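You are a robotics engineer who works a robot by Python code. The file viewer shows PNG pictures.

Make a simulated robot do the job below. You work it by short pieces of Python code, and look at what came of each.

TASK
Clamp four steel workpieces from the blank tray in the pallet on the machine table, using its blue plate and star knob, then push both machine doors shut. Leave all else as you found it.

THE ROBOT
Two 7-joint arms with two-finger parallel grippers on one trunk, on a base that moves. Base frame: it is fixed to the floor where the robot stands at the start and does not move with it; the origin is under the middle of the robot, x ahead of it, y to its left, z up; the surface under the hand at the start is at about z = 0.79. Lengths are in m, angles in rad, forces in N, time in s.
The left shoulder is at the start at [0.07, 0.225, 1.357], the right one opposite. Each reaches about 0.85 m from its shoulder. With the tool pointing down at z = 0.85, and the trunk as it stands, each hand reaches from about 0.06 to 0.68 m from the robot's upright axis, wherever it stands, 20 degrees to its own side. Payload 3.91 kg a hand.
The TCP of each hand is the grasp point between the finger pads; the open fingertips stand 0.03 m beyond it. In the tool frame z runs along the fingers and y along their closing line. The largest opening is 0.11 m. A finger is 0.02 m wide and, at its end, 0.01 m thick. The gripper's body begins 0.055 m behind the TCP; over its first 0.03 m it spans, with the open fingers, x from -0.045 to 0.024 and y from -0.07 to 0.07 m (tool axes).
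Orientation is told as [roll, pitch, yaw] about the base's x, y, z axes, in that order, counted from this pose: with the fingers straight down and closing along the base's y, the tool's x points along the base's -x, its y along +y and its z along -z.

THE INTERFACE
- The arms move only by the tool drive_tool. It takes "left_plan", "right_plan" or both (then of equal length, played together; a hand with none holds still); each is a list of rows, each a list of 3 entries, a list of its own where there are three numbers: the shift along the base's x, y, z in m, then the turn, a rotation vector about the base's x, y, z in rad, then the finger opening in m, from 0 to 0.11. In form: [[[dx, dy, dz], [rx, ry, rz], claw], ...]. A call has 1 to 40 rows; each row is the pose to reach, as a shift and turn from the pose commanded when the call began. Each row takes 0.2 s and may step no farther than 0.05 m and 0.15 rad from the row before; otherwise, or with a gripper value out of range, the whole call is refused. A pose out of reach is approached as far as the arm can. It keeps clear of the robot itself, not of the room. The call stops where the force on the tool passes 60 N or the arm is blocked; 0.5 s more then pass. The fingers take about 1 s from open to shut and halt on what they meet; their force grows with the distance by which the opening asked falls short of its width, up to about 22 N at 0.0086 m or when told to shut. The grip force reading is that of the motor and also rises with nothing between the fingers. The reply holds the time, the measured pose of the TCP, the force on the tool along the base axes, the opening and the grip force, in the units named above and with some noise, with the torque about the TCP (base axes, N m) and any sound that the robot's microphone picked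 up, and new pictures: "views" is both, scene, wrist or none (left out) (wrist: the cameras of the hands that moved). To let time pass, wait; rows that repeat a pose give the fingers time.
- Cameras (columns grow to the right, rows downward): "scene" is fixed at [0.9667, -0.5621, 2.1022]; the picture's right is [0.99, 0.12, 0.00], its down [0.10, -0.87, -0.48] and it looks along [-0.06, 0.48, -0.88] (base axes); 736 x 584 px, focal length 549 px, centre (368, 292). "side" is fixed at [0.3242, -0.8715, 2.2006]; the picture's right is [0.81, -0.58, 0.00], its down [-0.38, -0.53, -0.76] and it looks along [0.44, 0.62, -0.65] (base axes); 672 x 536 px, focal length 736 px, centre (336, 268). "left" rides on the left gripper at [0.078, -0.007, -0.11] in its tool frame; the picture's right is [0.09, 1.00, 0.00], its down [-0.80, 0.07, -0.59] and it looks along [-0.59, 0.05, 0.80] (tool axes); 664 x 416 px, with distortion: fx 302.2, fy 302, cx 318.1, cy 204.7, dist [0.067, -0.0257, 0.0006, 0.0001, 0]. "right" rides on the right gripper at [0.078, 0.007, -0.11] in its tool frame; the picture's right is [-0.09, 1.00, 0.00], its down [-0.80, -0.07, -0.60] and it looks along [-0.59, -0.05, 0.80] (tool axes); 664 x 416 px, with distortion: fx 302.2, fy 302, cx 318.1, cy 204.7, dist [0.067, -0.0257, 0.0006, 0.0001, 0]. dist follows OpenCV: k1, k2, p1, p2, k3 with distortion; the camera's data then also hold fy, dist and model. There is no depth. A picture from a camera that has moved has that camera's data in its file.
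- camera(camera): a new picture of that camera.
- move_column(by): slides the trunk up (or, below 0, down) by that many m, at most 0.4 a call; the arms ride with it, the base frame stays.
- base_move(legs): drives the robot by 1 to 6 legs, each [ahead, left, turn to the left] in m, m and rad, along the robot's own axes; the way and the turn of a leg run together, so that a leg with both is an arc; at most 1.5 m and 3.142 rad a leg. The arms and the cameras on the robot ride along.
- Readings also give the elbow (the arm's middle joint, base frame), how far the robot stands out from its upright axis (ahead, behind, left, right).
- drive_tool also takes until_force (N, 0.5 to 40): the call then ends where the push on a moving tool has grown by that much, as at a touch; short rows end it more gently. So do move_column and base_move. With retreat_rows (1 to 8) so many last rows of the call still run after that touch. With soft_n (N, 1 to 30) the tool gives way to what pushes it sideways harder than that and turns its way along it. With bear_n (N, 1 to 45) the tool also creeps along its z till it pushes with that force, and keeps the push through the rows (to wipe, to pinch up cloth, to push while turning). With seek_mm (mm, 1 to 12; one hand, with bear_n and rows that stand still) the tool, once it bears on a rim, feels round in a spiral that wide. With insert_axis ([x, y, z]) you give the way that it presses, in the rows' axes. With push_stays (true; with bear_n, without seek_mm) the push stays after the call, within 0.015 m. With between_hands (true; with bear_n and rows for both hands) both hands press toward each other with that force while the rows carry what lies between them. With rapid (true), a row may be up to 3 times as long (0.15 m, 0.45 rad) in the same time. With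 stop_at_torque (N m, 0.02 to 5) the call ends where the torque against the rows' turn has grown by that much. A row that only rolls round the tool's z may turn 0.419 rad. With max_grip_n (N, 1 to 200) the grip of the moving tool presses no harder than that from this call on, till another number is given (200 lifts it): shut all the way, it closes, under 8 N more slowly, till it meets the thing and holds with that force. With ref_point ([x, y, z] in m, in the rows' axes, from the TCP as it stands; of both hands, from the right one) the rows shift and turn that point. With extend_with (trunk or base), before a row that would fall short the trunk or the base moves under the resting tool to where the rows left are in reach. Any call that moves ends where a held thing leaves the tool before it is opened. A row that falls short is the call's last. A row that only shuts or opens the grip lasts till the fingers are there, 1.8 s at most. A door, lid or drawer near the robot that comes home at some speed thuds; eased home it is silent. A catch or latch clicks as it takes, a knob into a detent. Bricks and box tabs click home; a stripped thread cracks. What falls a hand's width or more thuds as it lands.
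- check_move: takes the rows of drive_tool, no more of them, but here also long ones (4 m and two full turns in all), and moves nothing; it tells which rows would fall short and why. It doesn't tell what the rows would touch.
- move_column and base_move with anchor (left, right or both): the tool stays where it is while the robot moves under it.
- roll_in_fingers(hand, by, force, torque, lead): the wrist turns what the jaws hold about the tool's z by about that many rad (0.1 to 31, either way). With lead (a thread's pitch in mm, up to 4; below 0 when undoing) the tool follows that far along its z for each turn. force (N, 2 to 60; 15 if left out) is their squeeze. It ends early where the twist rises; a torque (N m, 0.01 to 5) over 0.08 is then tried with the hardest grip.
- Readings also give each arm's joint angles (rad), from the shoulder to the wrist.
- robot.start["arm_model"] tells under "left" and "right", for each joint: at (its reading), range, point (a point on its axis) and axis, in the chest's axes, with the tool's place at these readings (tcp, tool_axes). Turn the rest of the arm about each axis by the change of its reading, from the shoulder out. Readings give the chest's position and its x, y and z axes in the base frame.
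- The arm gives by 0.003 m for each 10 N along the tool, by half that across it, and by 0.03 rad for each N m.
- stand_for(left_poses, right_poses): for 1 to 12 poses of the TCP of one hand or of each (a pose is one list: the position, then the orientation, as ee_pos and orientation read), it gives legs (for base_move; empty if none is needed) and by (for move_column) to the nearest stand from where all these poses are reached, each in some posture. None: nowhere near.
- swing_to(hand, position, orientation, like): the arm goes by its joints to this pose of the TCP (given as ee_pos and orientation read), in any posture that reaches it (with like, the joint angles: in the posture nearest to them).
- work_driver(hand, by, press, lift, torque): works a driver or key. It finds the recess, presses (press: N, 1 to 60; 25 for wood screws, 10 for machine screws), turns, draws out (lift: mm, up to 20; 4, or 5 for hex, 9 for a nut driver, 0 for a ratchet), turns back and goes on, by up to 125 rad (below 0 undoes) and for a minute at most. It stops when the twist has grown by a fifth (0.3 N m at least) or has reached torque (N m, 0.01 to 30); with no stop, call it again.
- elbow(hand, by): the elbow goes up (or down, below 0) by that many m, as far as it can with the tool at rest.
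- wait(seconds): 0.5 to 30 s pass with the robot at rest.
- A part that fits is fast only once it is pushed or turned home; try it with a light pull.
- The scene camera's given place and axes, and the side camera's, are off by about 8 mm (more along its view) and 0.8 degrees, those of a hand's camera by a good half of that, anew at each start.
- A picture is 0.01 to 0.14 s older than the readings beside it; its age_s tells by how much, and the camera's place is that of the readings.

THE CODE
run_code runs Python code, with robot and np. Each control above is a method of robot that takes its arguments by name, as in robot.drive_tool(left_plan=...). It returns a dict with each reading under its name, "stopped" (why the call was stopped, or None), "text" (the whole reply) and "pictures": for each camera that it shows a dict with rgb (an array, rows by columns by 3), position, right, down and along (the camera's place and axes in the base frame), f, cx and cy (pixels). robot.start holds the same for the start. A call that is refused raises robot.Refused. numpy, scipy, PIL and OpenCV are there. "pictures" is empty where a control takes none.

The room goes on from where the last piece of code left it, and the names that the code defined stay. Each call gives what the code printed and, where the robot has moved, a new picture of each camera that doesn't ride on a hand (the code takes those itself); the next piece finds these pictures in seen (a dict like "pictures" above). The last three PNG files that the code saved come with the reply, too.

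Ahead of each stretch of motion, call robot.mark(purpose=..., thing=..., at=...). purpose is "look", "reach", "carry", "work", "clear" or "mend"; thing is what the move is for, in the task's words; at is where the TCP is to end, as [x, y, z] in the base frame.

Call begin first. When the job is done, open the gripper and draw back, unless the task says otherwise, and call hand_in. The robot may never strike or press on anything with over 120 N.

Request:
begin()

```text
The code runs in /workdir/runs/start0.
time_s: 0.0
left_ee_pos: [0.523, 0.0825, 1.3289]
left_orientation: [0.001, 0.001, 0.0]
left_force: [0.9, 0.0, 0.0]
left_moment: [-0.01, 0.01, 0.0]
left_width: 0.1098
left_grasp_force: 0.2
left_joint angles: [2.417, 0.173, -2.143, 1.328, -1.461, 0.887, 2.525]
left_elbow: [0.2763, 0.2605, 1.5743]
right_ee_pos: [0.5007, -0.3495, 1.3301]
right_orientation: [0.001, 0.002, 0.0]
right_force: [-0.3, 0.2, 0.4]
right_moment: [0.02, -0.02, 0.01]
right_width: 0.11
right_grasp_force: 0.1
right_joint angles: [-0.459, 2.55, 0.504, 1.475, -1.454, 0.853, 2.014]
right_elbow: [0.1989, -0.3859, 1.5762]
trunk travel left (down, up): [-0.852, 0.088]
robot x, y, heading: [-0.0015, 0.0003, -0.001]
stands out: [0.576, 0.265, 0.336, 0.464]
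chest position: [0.0063, -0.0005, 1.3574]
chest axes: [[1.0, 0.0, -0.0043], [0.0, 1.0, 0.0011], [0.0043, -0.0011, 1.0]]
at 0 s; pictures: scene, side
```

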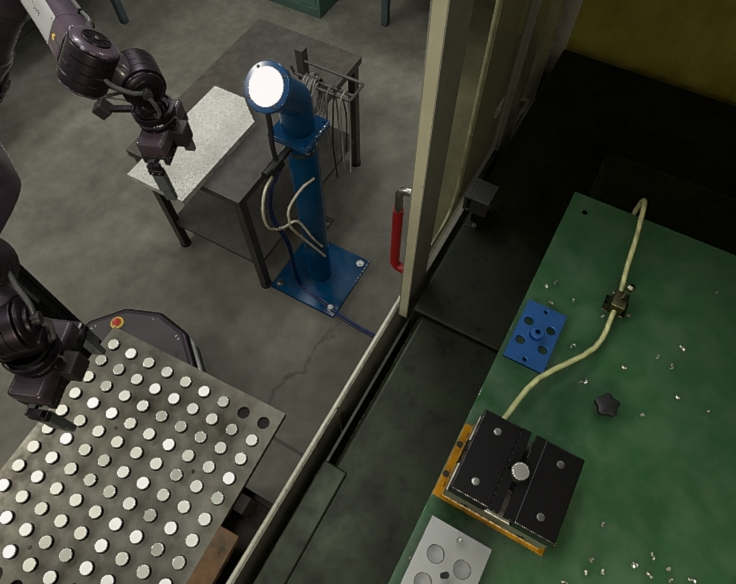

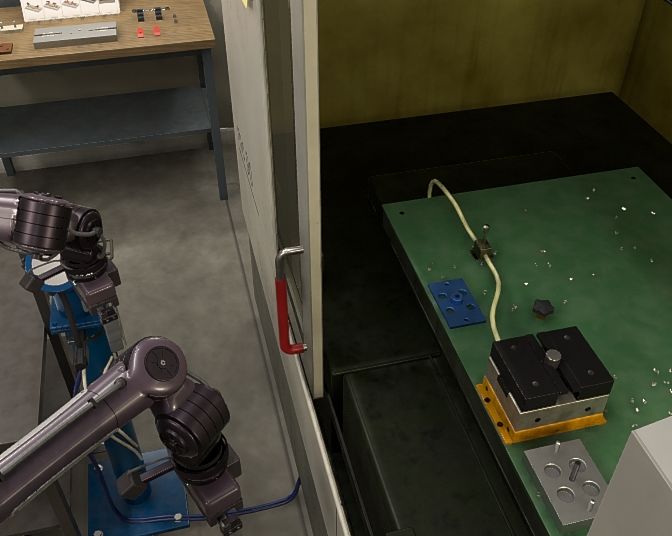

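```python
import numpy as np, cv2, json
from PIL import Image
s=robot.start
for k,v in s.items():
    if k not in('pictures',): print(k, v)
for n,p in s['pictures'].items():
    print(n,{k:(v if k!='rgb' else v.shape) for k,v in p.items()})
def save(p,name,box=None,scale=1):
    im=p['rgb'] if isinstance(p,dict) else p
    im=np.asarray(im).astype(np.uint8)
    if box is not None:
        x0,y0,x1,y1=box; im=im[y0:y1,x0:x1]
    im=cv2.resize(im,None,fx=scale,fy=scale,interpolation=cv2.INTER_CUBIC)
    Image.fromarray(im).save(name)
L=robot.camera(camera='left'); R=robot.camera(camera='right')
print(L['text']); print(L['pictures'].keys())
pl0=L['pictures']['left']; pr0=R['pictures']['right']
print({k:(v if k!='rgb' else v.shape) for k,v in pl0.items()})
print({k:(v if k!='rgb' else v.shape) for k,v in pr0.items()})
save(pl0,'l.png',scale=2); save(pr0,'r.png',scale=2); save(s['pictures']['scene'],'s.png',scale=2)
```

```text
stopped None
text time_s: 0.0
left_ee_pos: [0.523, 0.0825, 1.3289]
left_orientation: [0.001, 0.001, 0.0]
left_force: [0.9, 0.0, 0.0]
left_moment: [-0.01, 0.01, 0.0]
left_width: 0.1098
left_grasp_force: 0.2
left_joint angles: [2.417, 0.173, -2.143, 1.328, -1.461, 0.887, 2.525]
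left_elbow: [0.2763, 0.2605, 1.5743]
right_ee_pos: [0.5007, -0.3495, 1.3301]
right_orientation: [0.001, 0.002, 0.0]
right_force: [-0.3, 0.2, 0.4]
right_moment: [0.02, -0.02, 0.01]
right_width: 0.11
right_grasp_force: 0.1
right_joint angles: [-0.459, 2.55, 0.504, 1.475, -1.454, 0.853, 2.014]
right_elbow: [0.1989, -0.3859, 1.5762]
trunk travel left (down, up): [-0.852, 0.088]
robot x, y, heading: [-0.0015, 0.0003, -0.001]
stands out: [0.576, 0.265, 0.336, 0.464]
chest position: [0.0063, -0.0005, 1.3574]
chest axes: [[1.0, 0.0, -0.0043], [0.0, 1.0, 0.0011], [0.0043, -0.0011, 1.0]]
time_s 0.0
left_ee_pos [0.523, 0.0825, 1.3289]
left_orientation [0.001, 0.001, 0.0]
left_force [0.9, 0.0, 0.0]
left_moment [-0.01, 0.01, 0.0]
left_width 0.1098
left_grasp_force 0.2
left_joint angles [2.417, 0.173, -2.143, 1.328, -1.461, 0.887, 2.525]
left_elbow [0.2763, 0.2605, 1.5743]
right_ee_pos [0.5007, -0.3495, 1.3301]
right_orientation [0.001, 0.002, 0.0]
right_force [-0.3, 0.2, 0.4]
right_moment [0.02, -0.02, 0.01]
right_width 0.11
right_grasp_force 0.1
right_joint angles [-0.459, 2.55, 0.504, 1.475, -1.454, 0.853, 2.014]
right_elbow [0.1989, -0.3859, 1.5762]
trunk travel left (down, up) [-0.852, 0.088]
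robot x, y, heading [-0.0015, 0.0003, -0.001]
stands out [0.576, 0.265, 0.336, 0.464]
chest position [0.0063, -0.0005, 1.3574]
chest axes [[1.0, 0.0, -0.0043], [0.0, 1.0, 0.0011], [0.0043, -0.0011, 1.0]]
arm_model {'left': {'at': [2.41693, 0.17261, -2.14361, 1.3282, -1.46102, 0.88593, 2.52549], 'range': [[-1.15192, 2.96706], [-0.40143, 2.56563], [-2.56563, 2.56563], [0.03491, 2.51327], [-1.46608, 1.46608], [-2.00713, 2.00713], [-3.00197, 3.00197]], 'point': [[0.0642, 0.1565, 0.0003], [0.0642, 0.2265, 0.0002], [0.1227, 0.2421, 0.0668], [0.2693, 0.2617, 0.2173], [0.463, 0.0518, 0.2148], [0.5108, 0.0852, 0.1677], [0.5112, 0.0852, 0.1127]], 'axis': [[0.0, -1.0, 0.0011], [-0.7515, 0.0007, 0.6598], [-0.65, -0.1725, -0.7401], [0.5701, 0.5333, -0.625], [-0.5102, -0.3664, -0.7781], [-0.5777, 0.8163, -0.0056], [-0.0079, 0.0012, 1.0]], 'slides': [False, False, False, False, False, False, False], 'tcp': [0.5123, 0.085, -0.0223], 'tool_axes': [[-1.0, 0.0003, -0.0079], [0.0003, 1.0, -0.0012], [0.0079, -0.0012, -1.0]]}, 'right': {'at': [-0.45832, 2.54958, 0.5051, 1.47533, -1.45403, 0.85382, 2.01376], 'range': [[-1.15192, 2.96706], [-0.40143, 2.56563], [-2.56563, 2.56563], [0.03491, 2.51327], [-1.46608, 1.46608], [-2.00713, 2.00713], [-3.00197, 3.00197]], 'point': [[0.0642, -0.1535, 0.0006], [0.0642, -0.2235, 0.0007], [0.097, -0.2736, 0.0679], [0.1915, -0.3826, 0.2218], [0.4637, -0.2957, 0.217], [0.4883, -0.3469, 0.1679], [0.4887, -0.3469, 0.1129]], 'axis': [[0.0, -1.0, 0.0011], [-0.8986, 0.0005, 0.4387], [0.364, -0.5572, 0.7463], [-0.2206, 0.7269, 0.6503], [0.2761, -0.5929, 0.7564], [0.9034, 0.4287, 0.0063], [0.0074, -0.0009, -1.0]], 'slides': [False, False, False, False, False, False, False], 'tcp': [0.4897, -0.347, -0.0221], 'tool_axes': [[-1.0, -0.0002, -0.0074], [-0.0002, 1.0, -0.0009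], [0.0074, -0.0009, -1.0]]}}
scene {'position': array([ 0.9667, -0.5621,  2.1022]), 'right': array([0.9929, 0.1186, 0.    ]), 'down': array([ 0.1039, -0.8699, -0.4821]), 'along': array([-0.0572,  0.4787, -0.8761]), 'f': 549.0, 'cx': 368.0, 'cy': 292.0, 'age_s': 0.038, 'rgb': (584, 736, 3)}
right {'position': array([ 0.4214, -0.3429,  1.4411]), 'right': array([8.760e-02, 9.961e-01, 6.000e-04]), 'down': array([ 0.8015, -0.0709,  0.5938]), 'along': array([ 0.5916, -0.0516, -0.8046]), 'f': 302.2, 'cx': 318.1, 'cy': 204.7, 'fy': 302.0, 'dist': array([ 0.067 , -0.0257,  0.0006,  0.0001,  0.    ]), 'model': 'radial', 'age_s': 0.048, 'rgb': (416, 664, 3)}
left {'position': array([0.4469, 0.0755, 1.4391]), 'right': array([-0.0867,  0.9962,  0.0021]), 'down': array([0.8014, 0.0685, 0.5941]), 'along': array([ 0.5917,  0.0532, -0.8044]), 'f': 302.2, 'cx': 318.1, 'cy': 204.7, 'fy': 302.0, 'dist': array([ 0.067 , -0.0257,  0.0006,  0.0001,  0.    ]), 'model': 'radial', 'age_s': 0.036, 'rgb': (416, 664, 3)}
side {'position': array([ 0.3242, -0.8715,  2.2006]), 'right': array([ 0.8117, -0.584 ,  0.    ]), 'down': array([-0.3792, -0.527 , -0.7606]), 'along': array([ 0.4442,  0.6174, -0.6492]), 'f': 736.3, 'cx': 336.0, 'cy': 268.0, 'age_s': 0.026, 'rgb': (536, 672, 3)}
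taken
dict_keys(['left'])
{'position': array([0.4469, 0.0755, 1.4391]), 'right': array([-0.0867,  0.9962,  0.0021]), 'down': array([0.8014, 0.0685, 0.5941]), 'along': array([ 0.5917,  0.0532, -0.8044]), 'f': 302.2, 'cx': 318.1, 'cy': 204.7, 'fy': 302.0, 'dist': array([ 0.067 , -0.0257,  0.0006,  0.0001,  0.    ]), 'model': 'radial', 'age_s': 0.036, 'rgb': (416, 664, 3)}
{'position': array([ 0.4214, -0.3429,  1.4411]), 'right': array([8.760e-02, 9.961e-01, 6.000e-04]), 'down': array([ 0.8015, -0.0709,  0.5938]), 'along': array([ 0.5916, -0.0516, -0.8046]), 'f': 302.2, 'cx': 318.1, 'cy': 204.7, 'fy': 302.0, 'dist': array([ 0.067 , -0.0257,  0.0006,  0.0001,  0.    ]), 'model': 'radial', 'age_s': 0.048, 'rgb': (416, 664, 3)}
at 0 s; pictures: l.png, r.png, s.png
```

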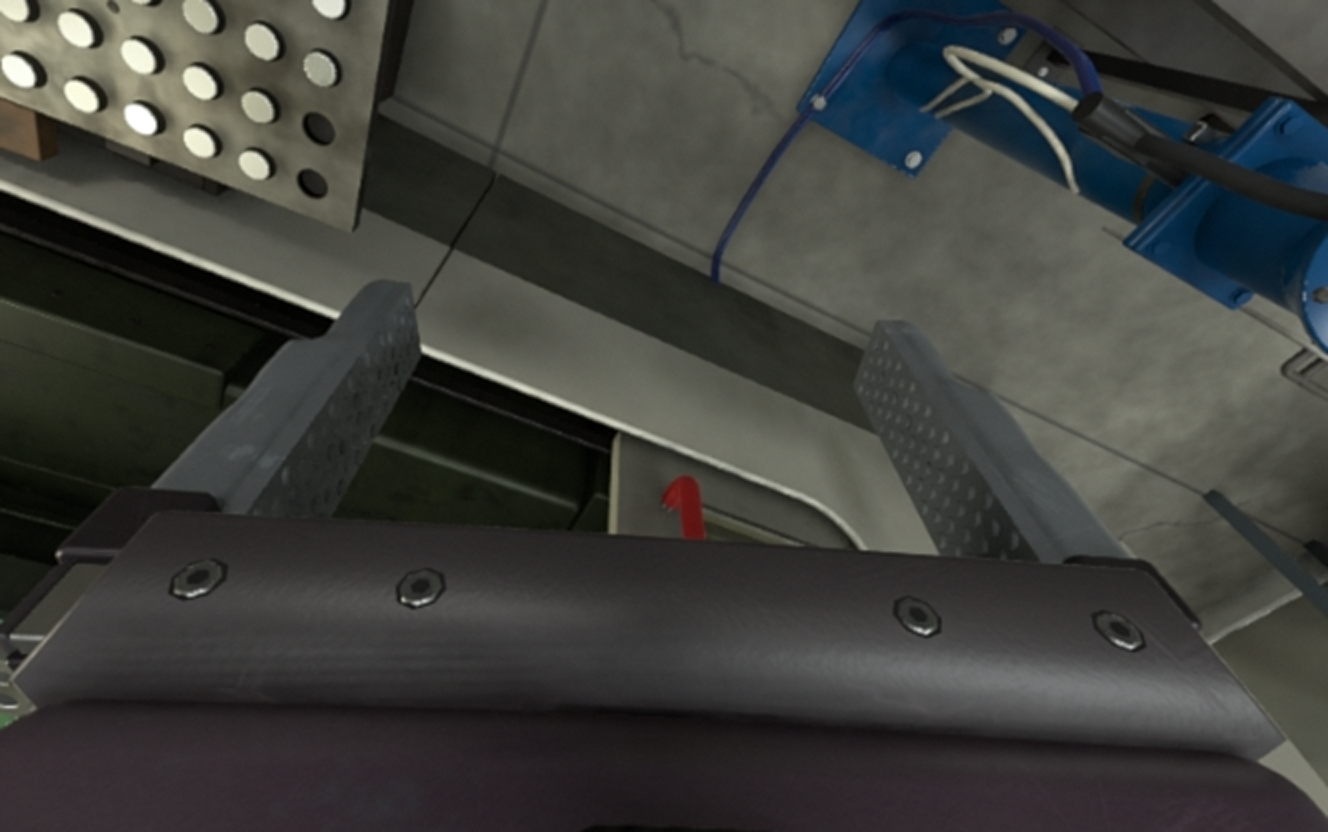

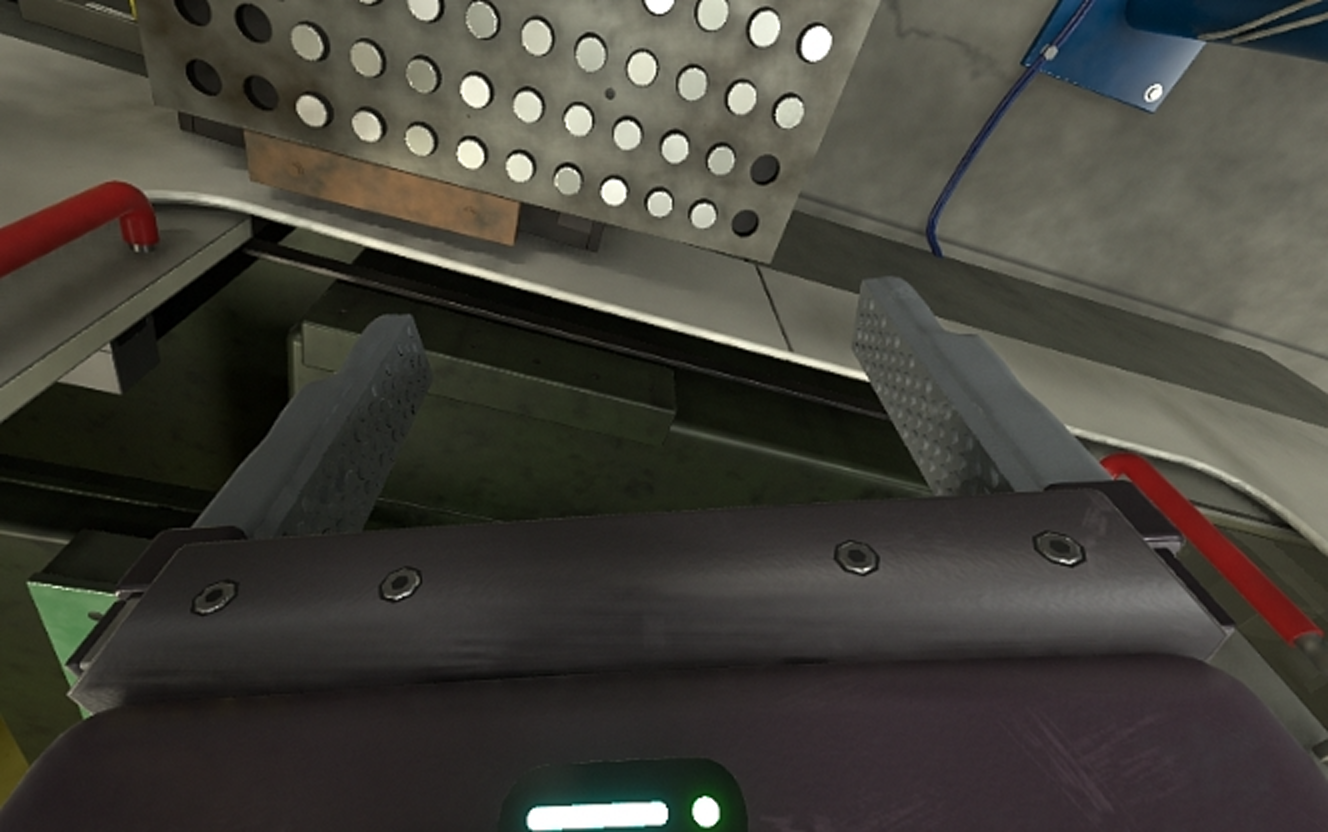

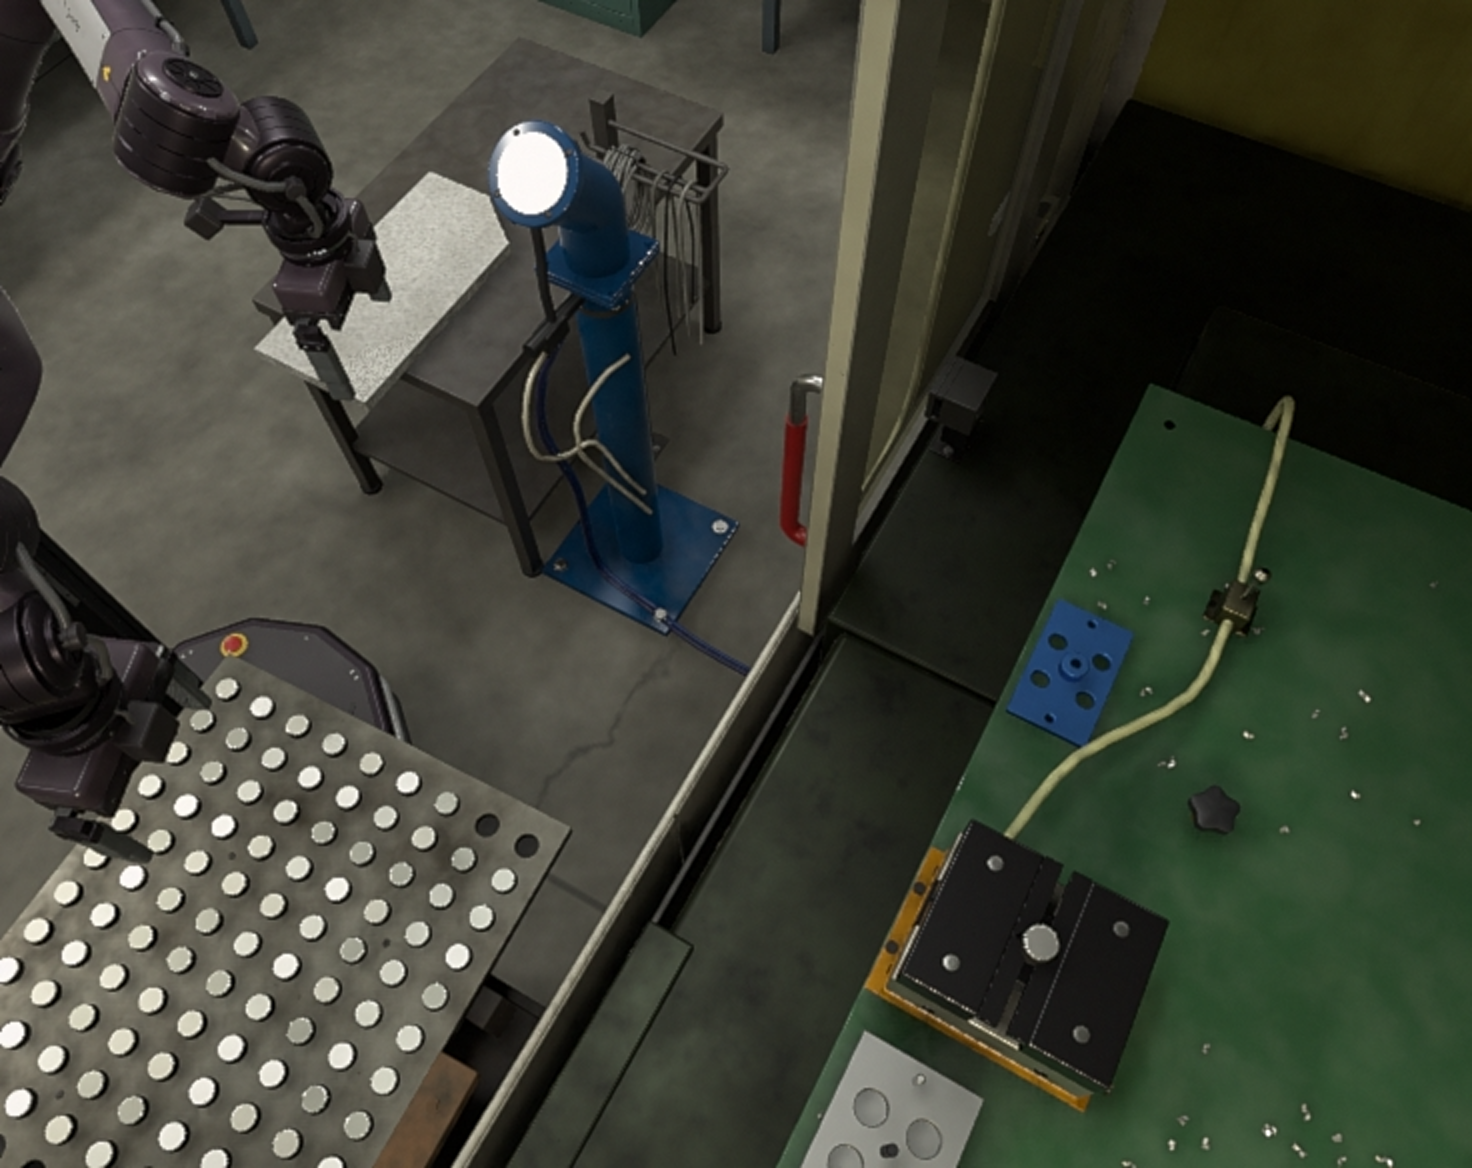

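```python
def avgcam(name,n=8):
    ims=[]
    for i in range(n):
        p=robot.camera(camera=name)['pictures'][name]
        ims.append(p['rgb'].astype(np.float32))
    q=dict(p); q['rgb']=np.mean(ims,0).round().astype(np.uint8); q['rgbf']=np.mean(ims,0)
    return q
sc0=avgcam('scene'); sd0=avgcam('side')
def grid(p,name,box,scale,step=10,gamma=1.0):
    x0,y0,x1,y1=box
    im=np.asarray(p['rgb'])[y0:y1,x0:x1].astype(np.float32)
    if gamma!=1: im=255*(im/255)**gamma
    im=cv2.resize(im,None,fx=scale,fy=scale,interpolation=cv2.INTER_CUBIC).clip(0,255).astype(np.uint8).copy()
    for x in range((x0//step+1)*step,x1,step):
        X=int((x-x0+0.5)*scale); cv2.line(im,(X,0),(X,8),(255,255,0),1); cv2.putText(im,str(x),(X-12,20),cv2.FONT_HERSHEY_SIMPLEX,0.4,(255,255,0),1)
    for y in range((y0//step+1)*step,y1,step):
        Y=int((y-y0+0.5)*scale); cv2.line(im,(0,Y),(8,Y),(255,255,0),1); cv2.putText(im,str(y),(10,Y+4),cv2.FONT_HERSHEY_SIMPLEX,0.4,(255,255,0),1)
    Image.fromarray(im).save(name); return im
a=grid(sc0,'a.png',(390,494,510,584),8)
b=grid(sd0,'b.png',(510,430,630,536),8)
c=np.hstack([grid(sc0,'t.png',(490,290,630,430),6),grid(sd0,'t.png',(420,230,560,370),6)])
Image.fromarray(a).save('a.png');Image.fromarray(b).save('b.png');Image.fromarray(c).save('c.png')
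```

```text
at 0 s; pictures: a.png, b.png, c.png
```

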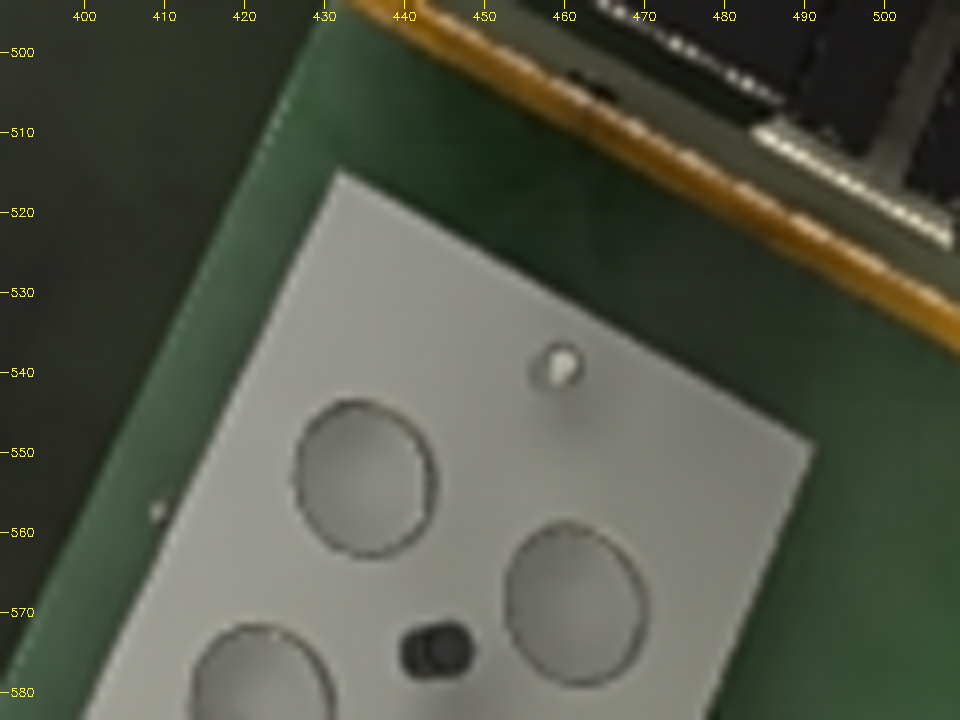

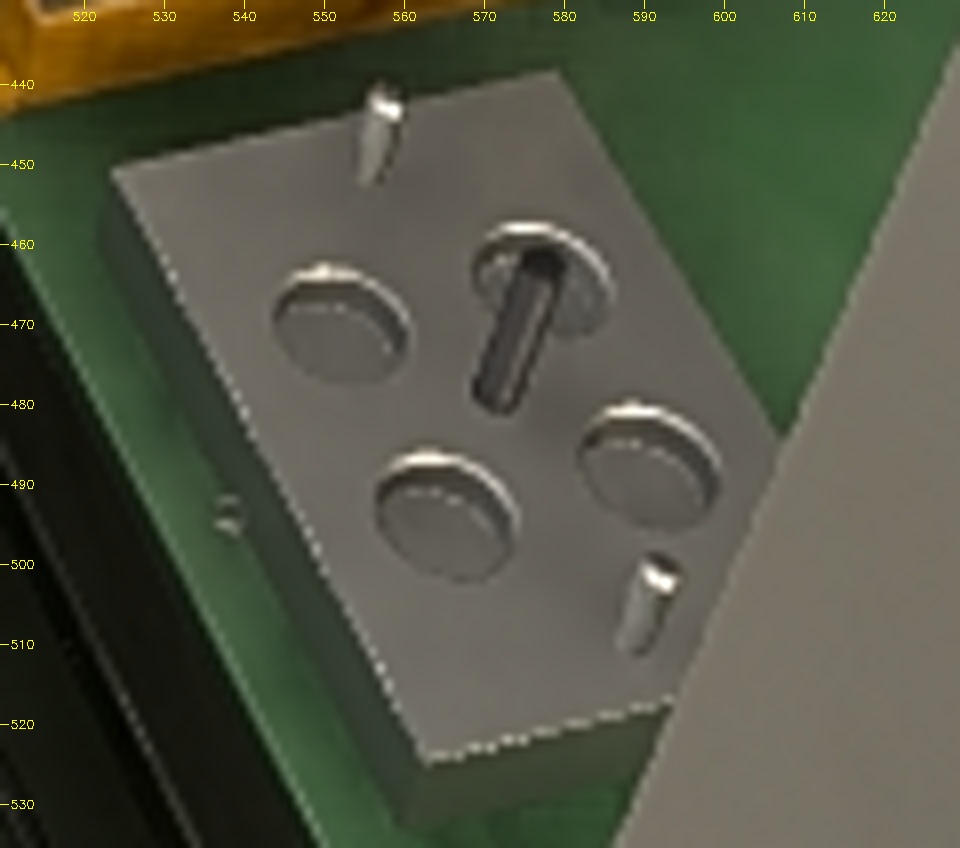

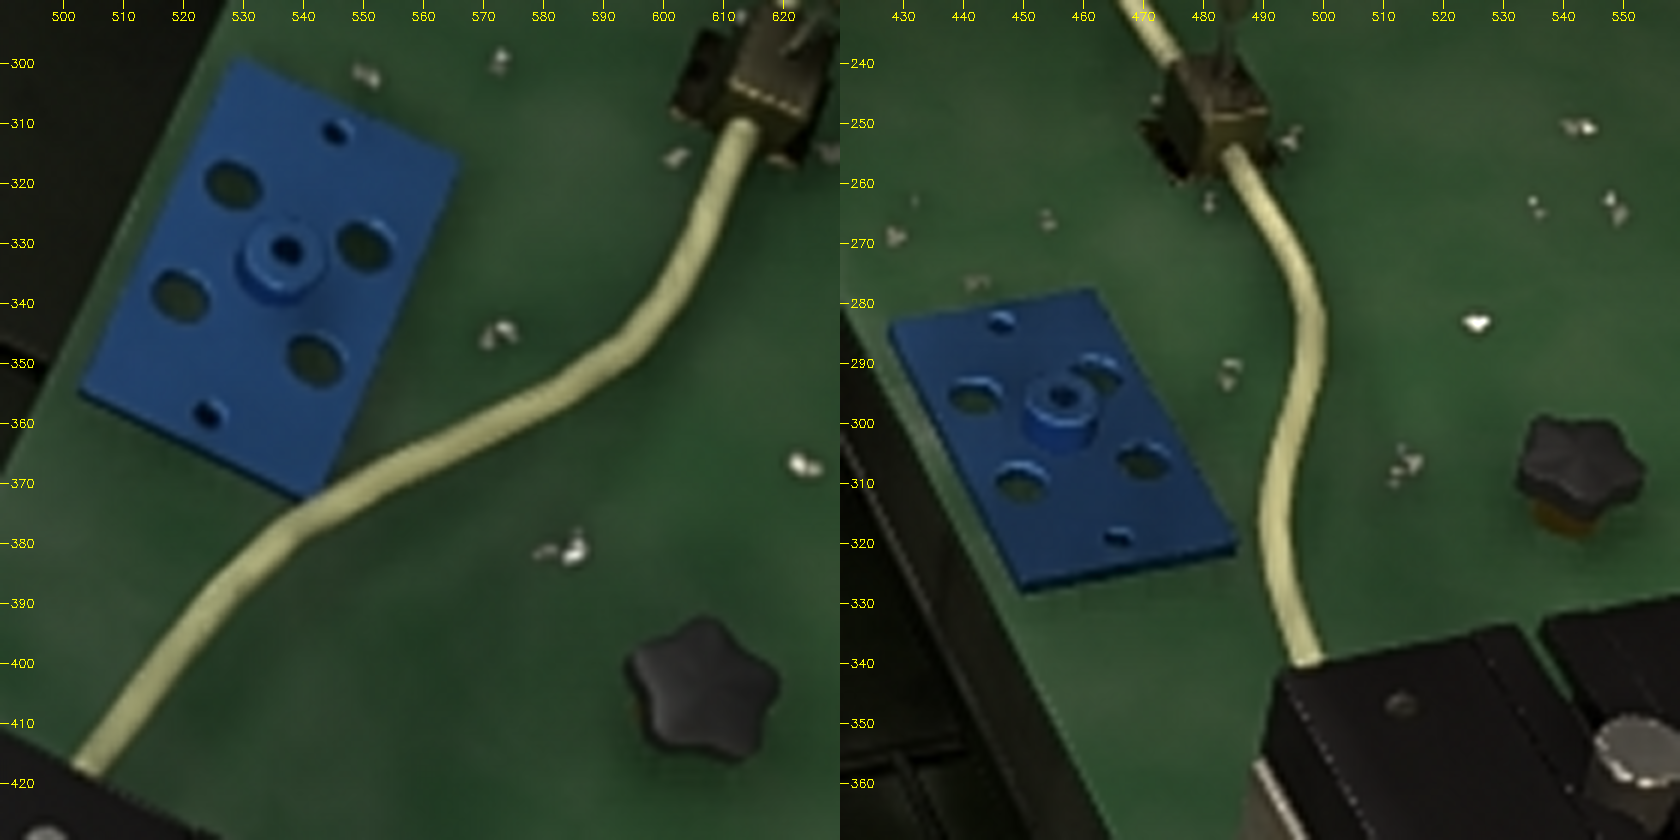

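```python
def Rm(p): return np.array([p['right'],p['down'],p['along']],float).T  # cam->world
def undist(p,uv):
    uv=np.asarray(uv,float).reshape(-1,2)
    K=np.array([[p['f'],0,p['cx']],[0,p.get('fy',p['f']),p['cy']],[0,0,1]])
    d=np.array(p.get('dist',np.zeros(5)),float)
    return cv2.undistortPointsIter(uv.reshape(-1,1,2),K,d,None,None,(cv2.TERM_CRITERIA_COUNT|cv2.TERM_CRITERIA_EPS,50,1e-10)).reshape(-1,2)
def ray(p,uv):
    n=undist(p,uv)[0]
    d=Rm(p)@np.array([n[0],n[1],1.]); return np.array(p['position'],float),d/np.linalg.norm(d)
def proj(p,X):
    X=np.asarray(X,float).reshape(-1,3)
    c=(X-np.array(p['position']))@Rm(p)
    x=c[:,0]/c[:,2]; y=c[:,1]/c[:,2]
    if 'dist' in p:
        k1,k2,p1,p2,k3=p['dist']; r2=x*x+y*y; f=1+k1*r2+k2*r2**2+k3*r2**3
        x,y=x*f+2*p1*x*y+p2*(r2+2*x*x), y*f+p1*(r2+2*y*y)+2*p2*x*y
    return np.stack([p['f']*x+p['cx'],p.get('fy',p['f'])*y+p['cy']],1)
def tri(*obs):
    A=np.zeros((3,3));b=np.zeros(3);rs=[]
    for p,uv in obs:
        o,d=ray(p,uv);M=np.eye(3)-np.outer(d,d);A+=M;b+=M@o;rs.append((o,M))
    X=np.linalg.solve(A,b)
    return X,[round(float(np.linalg.norm(M@(X-o))),4) for o,M in rs]
def onz(p,uv,z):
    o,d=ray(p,uv);return o+d*(z-o[2])/d[2]
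np.set_printoptions(precision=4,suppress=True,linewidth=160)
try:
    undist(sc0,(1,2))
except Exception as e:
    print(e)
    def undist(p,uv):
        uv=np.asarray(uv,float).reshape(-1,2)
        xd=(uv[:,0]-p['cx'])/p['f']; yd=(uv[:,1]-p['cy'])/p.get('fy',p['f'])
        x,y=xd.copy(),yd.copy()
        if 'dist' in p:
            k1,k2,p1,p2,k3=p['dist']
            for i in range(40):
                r2=x*x+y*y; f=1+k1*r2+k2*r2**2+k3*r2**3
                x,y=(xd-(2*p1*x*y+p2*(r2+2*x*x)))/f,(yd-(p1*(r2+2*y*y)+2*p2*x*y))/f
        return np.stack([x,y],1)
def Z(X,Y,box,scale): return (box[0]+X/scale-0.5, box[1]+Y/scale-0.5)
A=lambda X,Y:Z(X,Y,(390,494),8); B=lambda X,Y:Z(X,Y,(510,430),8)
C=lambda X,Y:Z(X,Y,(490,290),6); D=lambda X,Y:Z(X-840,Y,(420,230),6)
pairs={'pal_c1':(A(340,169),B(112,171)),'pal_c2':(A(816,443),B(556,69)),
'pk1':(A(365,479),B(342,324)),'pk2':(A(576,605),B(543,279)),'pk3':(A(263,706),B(447,516)),
'studtop':(A(447,648),B(543,262)),'pin1top':(A(561,364),B(385,98)),
'pl1':(C(234,53),D(888,324)),'pl2':(C(463,159),D(1092,288)),'pl3':(C(79,388),D(1022,583)),
'boss':(C(287,250),D(1063,397)),'plh1':(C(337,131),D(1001,321)),'plh2':(C(210,414),D(1118,537)),
'plH1':(C(235,185),D(975,395)),'plH3':(C(181,295),D(1022,481)),'plH4':(C(316,359),D(1144,460)),
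'knob':(C(703,690),D(1581,460))}
for k,(u,v) in pairs.items(): print(k,*tri((sc0,u),(sd0,v)))
grid(sd0,'b.png',(0,0,672,536),2,step=50,gamma=0.7)
grid(sc0,'a.png',(80,310,300,500),6,step=10)
pr0=avgcam('right'); pl0=avgcam('left')
grid(pr0,'c.png',(230,0,450,140),6,step=10)
```

```text
pal_c1 [ 1.0602 -0.4281  1.0941] [0.0028, 0.0028]
pal_c2 [ 1.1612 -0.4693  1.097 ] [0.0034, 0.0034]
pk1 [ 1.0684 -0.4875  1.0991] [0.0032, 0.0032]
pk2 [ 1.1124 -0.5057  1.1002] [0.0032, 0.0032]
pk3 [ 1.0508 -0.5319  1.0979] [0.0026, 0.0026]
studtop [ 1.0809 -0.5189  1.1486] [0.0029, 0.0029]
pin1top [ 1.104  -0.4628  1.1241] [0.0038, 0.0038]
pl1 [1.2411 0.0345 1.0652] [0.0043, 0.0043]
pl2 [1.3195 0.0024 1.0657] [0.0056, 0.0056]
pl3 [ 1.1852 -0.103   1.0688] [0.0047, 0.0047]
boss [ 1.252  -0.0504  1.0843] [0.0049, 0.0049]
plh1 [1.2752 0.0066 1.0685] [0.0054, 0.0054]
plh2 [ 1.2282 -0.1076  1.0708] [0.0051, 0.0051]
plH1 [ 1.2392 -0.0187  1.0681] [0.0054, 0.0054]
plH3 [ 1.2192 -0.0654  1.0712] [0.0048, 0.0048]
plH4 [ 1.2642 -0.0833  1.0707] [0.005, 0.005]
knob [ 1.3734 -0.1933  1.0953] [0.0055, 0.0055]
at 0 s; pictures: b.png, a.png, c.png
```

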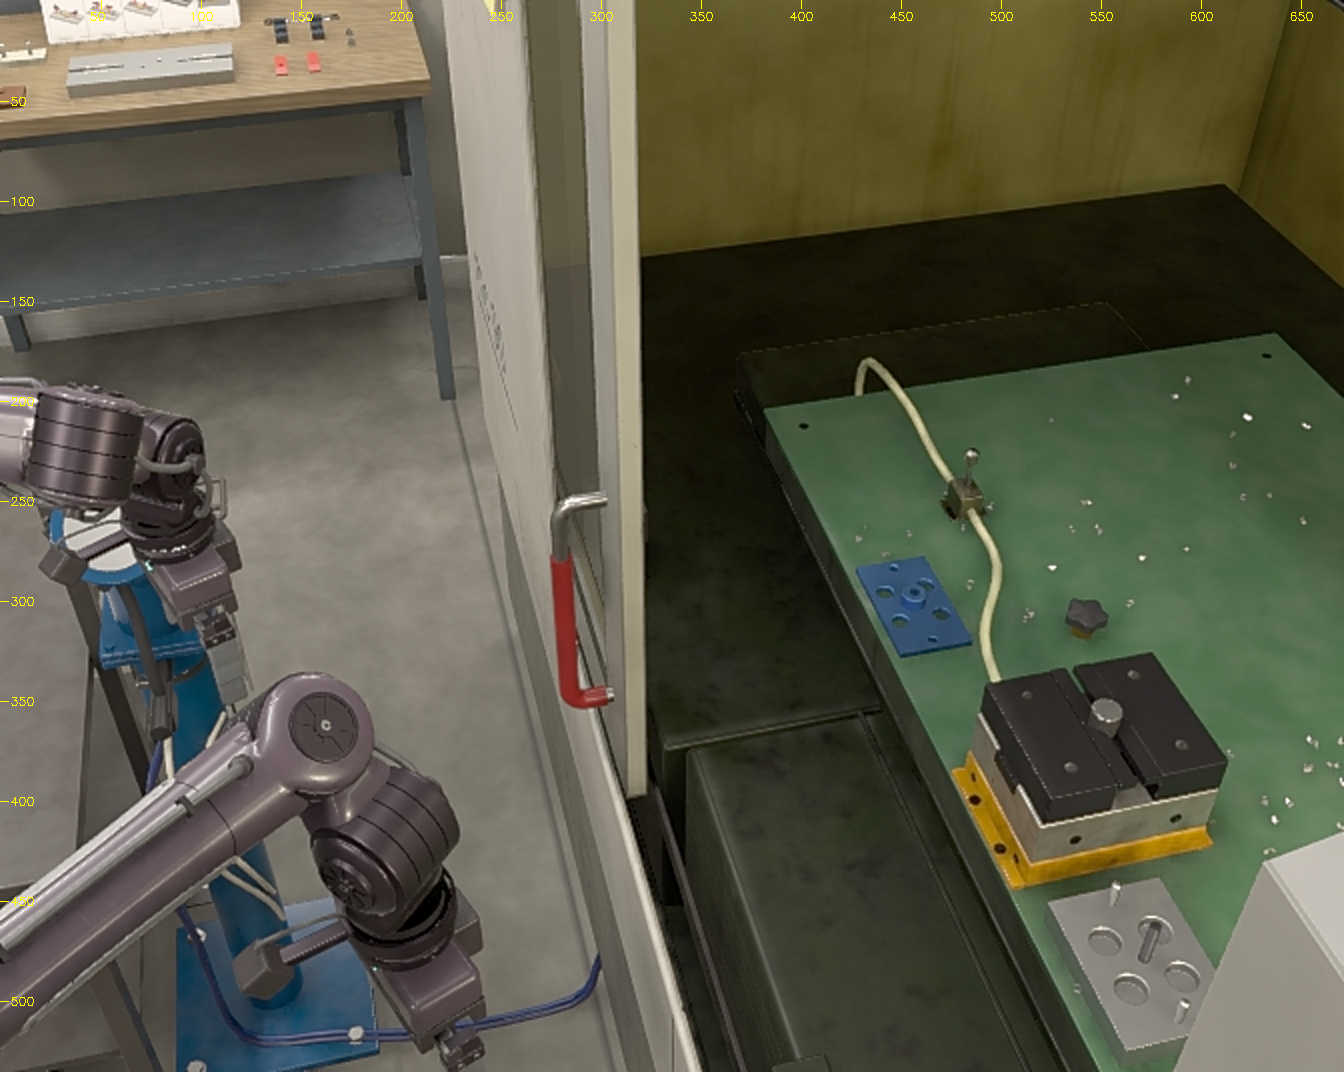

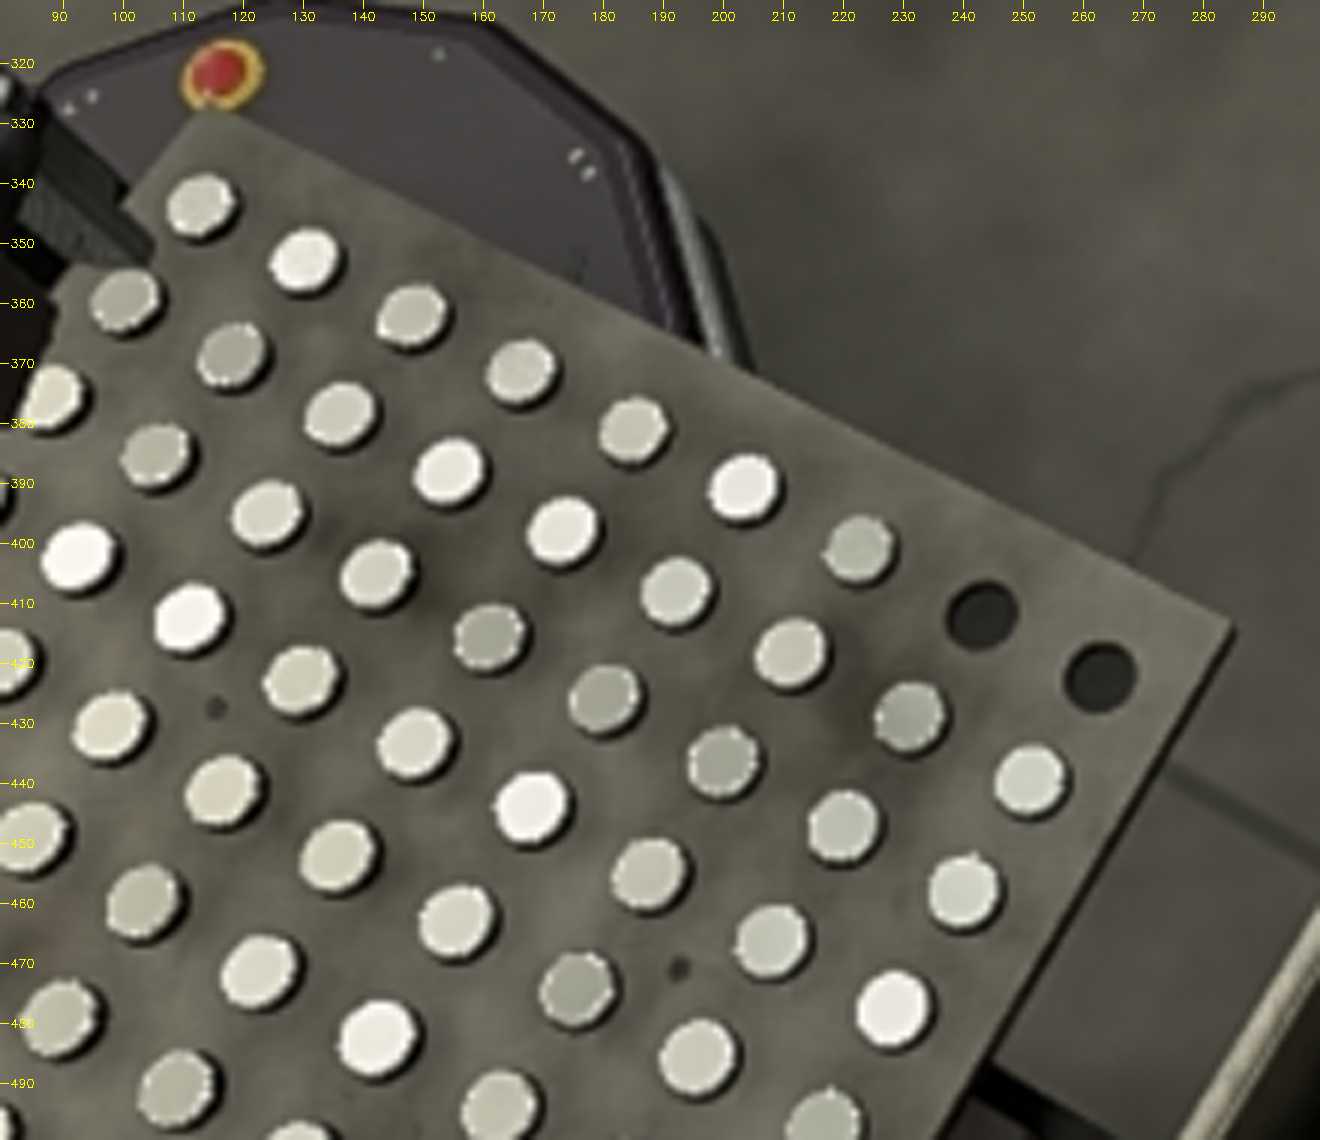

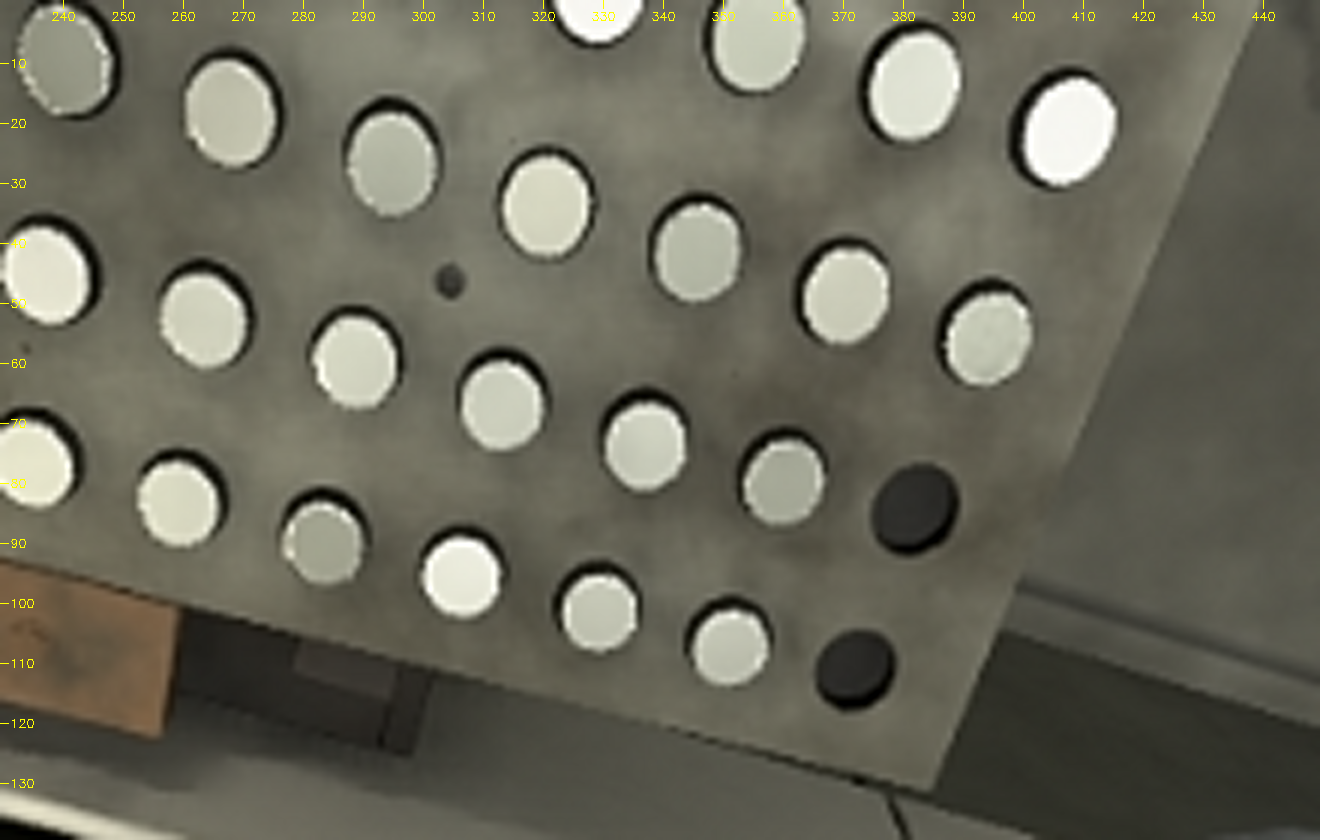

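```python
from scipy import ndimage as ndi
def blobs(p,box,thr=135,amin=60,amax=600):
    g=p['rgbf'].mean(2) if 'rgbf' in p else p['rgb'].mean(2)
    m=np.zeros_like(g,bool);x0,y0,x1,y1=box;m[y0:y1,x0:x1]=g[y0:y1,x0:x1]>thr
    lab,n=ndi.label(m);out=[]
    for i in range(1,n+1):
        ys,xs=np.nonzero(lab==i)
        if amin<len(xs)<amax and xs.min()>x0 and ys.min()>y0 and xs.max()<x1-1 and ys.max()<y1-1:
            w=np.ptp(xs)+1;h=np.ptp(ys)+1
            if len(xs)>0.62*w*h and 0.6<w/h<1.6: out.append((xs.mean(),ys.mean(),len(xs)))
    return np.array(out)
bs=blobs(sc0,(0,325,290,584)); br=blobs(pr0,(70,0,440,130),thr=140); bl=blobs(pl0,(0,0,190,115),thr=150)
print(len(bs),len(br),len(bl))
def near(b,uv): return b[np.argmin(np.linalg.norm(b[:,:2]-uv,axis=1))]
for us,ur,ul in [((251,439),(351,107),(127,82)),((240,458),(329,101),(100,71)),((231,429),(360,80),(129,53)),((222,401),(394,55),(160,34)),((203,391),(407,21),None),((228,478),(306,95),(71,59))]:
    o=[(sc0,near(bs,us)[:2]),(pr0,near(br,ur)[:2])]
    if ul: o.append((pl0,near(bl,ul)[:2]))
    print(tri(*o), tri(*o[1:]) if ul else None, near(bs,us)[2],near(br,ur)[2])
E=lambda X,Y:Z(X,Y,(80,310),6); F=lambda X,Y:Z(X,Y,(230,0),6)
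print('hole',tri((sc0,E(1101,677)),(pr0,F(856,670)),(pl0,(156,91.5))), tri((sc0,E(982,615)),(pr0,F(916,509)),(pl0,(159,64))))
print('corner',tri((sc0,E(1232,622)),(pr0,F(933,790)),(pl0,(176,115))))
grid(pl0,'a.png',(0,0,664,416),2,step=50,gamma=0.7);grid(pr0,'b.png',(0,0,664,416),2,step=50,gamma=0.7);grid(sc0,'c.png',(0,0,736,584),2,step=50,gamma=0.6)
```

```text
81 24 10
(array([ 0.6497, -0.2849,  0.7971]), [0.0096, 0.0077, 0.0025]) (array([ 0.6494, -0.2909,  0.7908]), [0.0021, 0.0021]) 100.0 120.0
(array([ 0.6332, -0.3302,  0.7978]), [0.0098, 0.0082, 0.0023]) (array([ 0.6329, -0.3368,  0.7909]), [0.0026, 0.0026]) 106.0 122.0
(array([ 0.5961, -0.2663,  0.7968]), [0.0098, 0.0076, 0.0028]) (array([ 0.5949, -0.2719,  0.7914]), [0.0021, 0.0021]) 93.0 137.0
(array([ 0.5523, -0.2157,  0.8345]), [0.026, 0.0058, 0.0218]) (array([ 0.5371, -0.2201,  0.8581]), [0.0043, 0.0043]) 86.0 168.0
(array([ 0.5038, -0.1754,  0.7785]), [0.0075, 0.0075]) None 92.0 205.0
(array([ 0.6168, -0.3768,  0.7994]), [0.0097, 0.0085, 0.0019]) (array([ 0.6166, -0.3842,  0.7913]), [0.0026, 0.0026]) 113.0 131.0
hole (array([ 0.6667, -0.2385,  0.7831]), [0.0094, 0.0075, 0.0027]) (array([ 0.6126, -0.2195,  0.7835]), [0.0099, 0.0076, 0.0031])
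corner (array([ 0.715 , -0.2088,  0.7811]), [0.0086, 0.0061, 0.0029])
at 0 s; pictures: a.png, b.png, c.png
```

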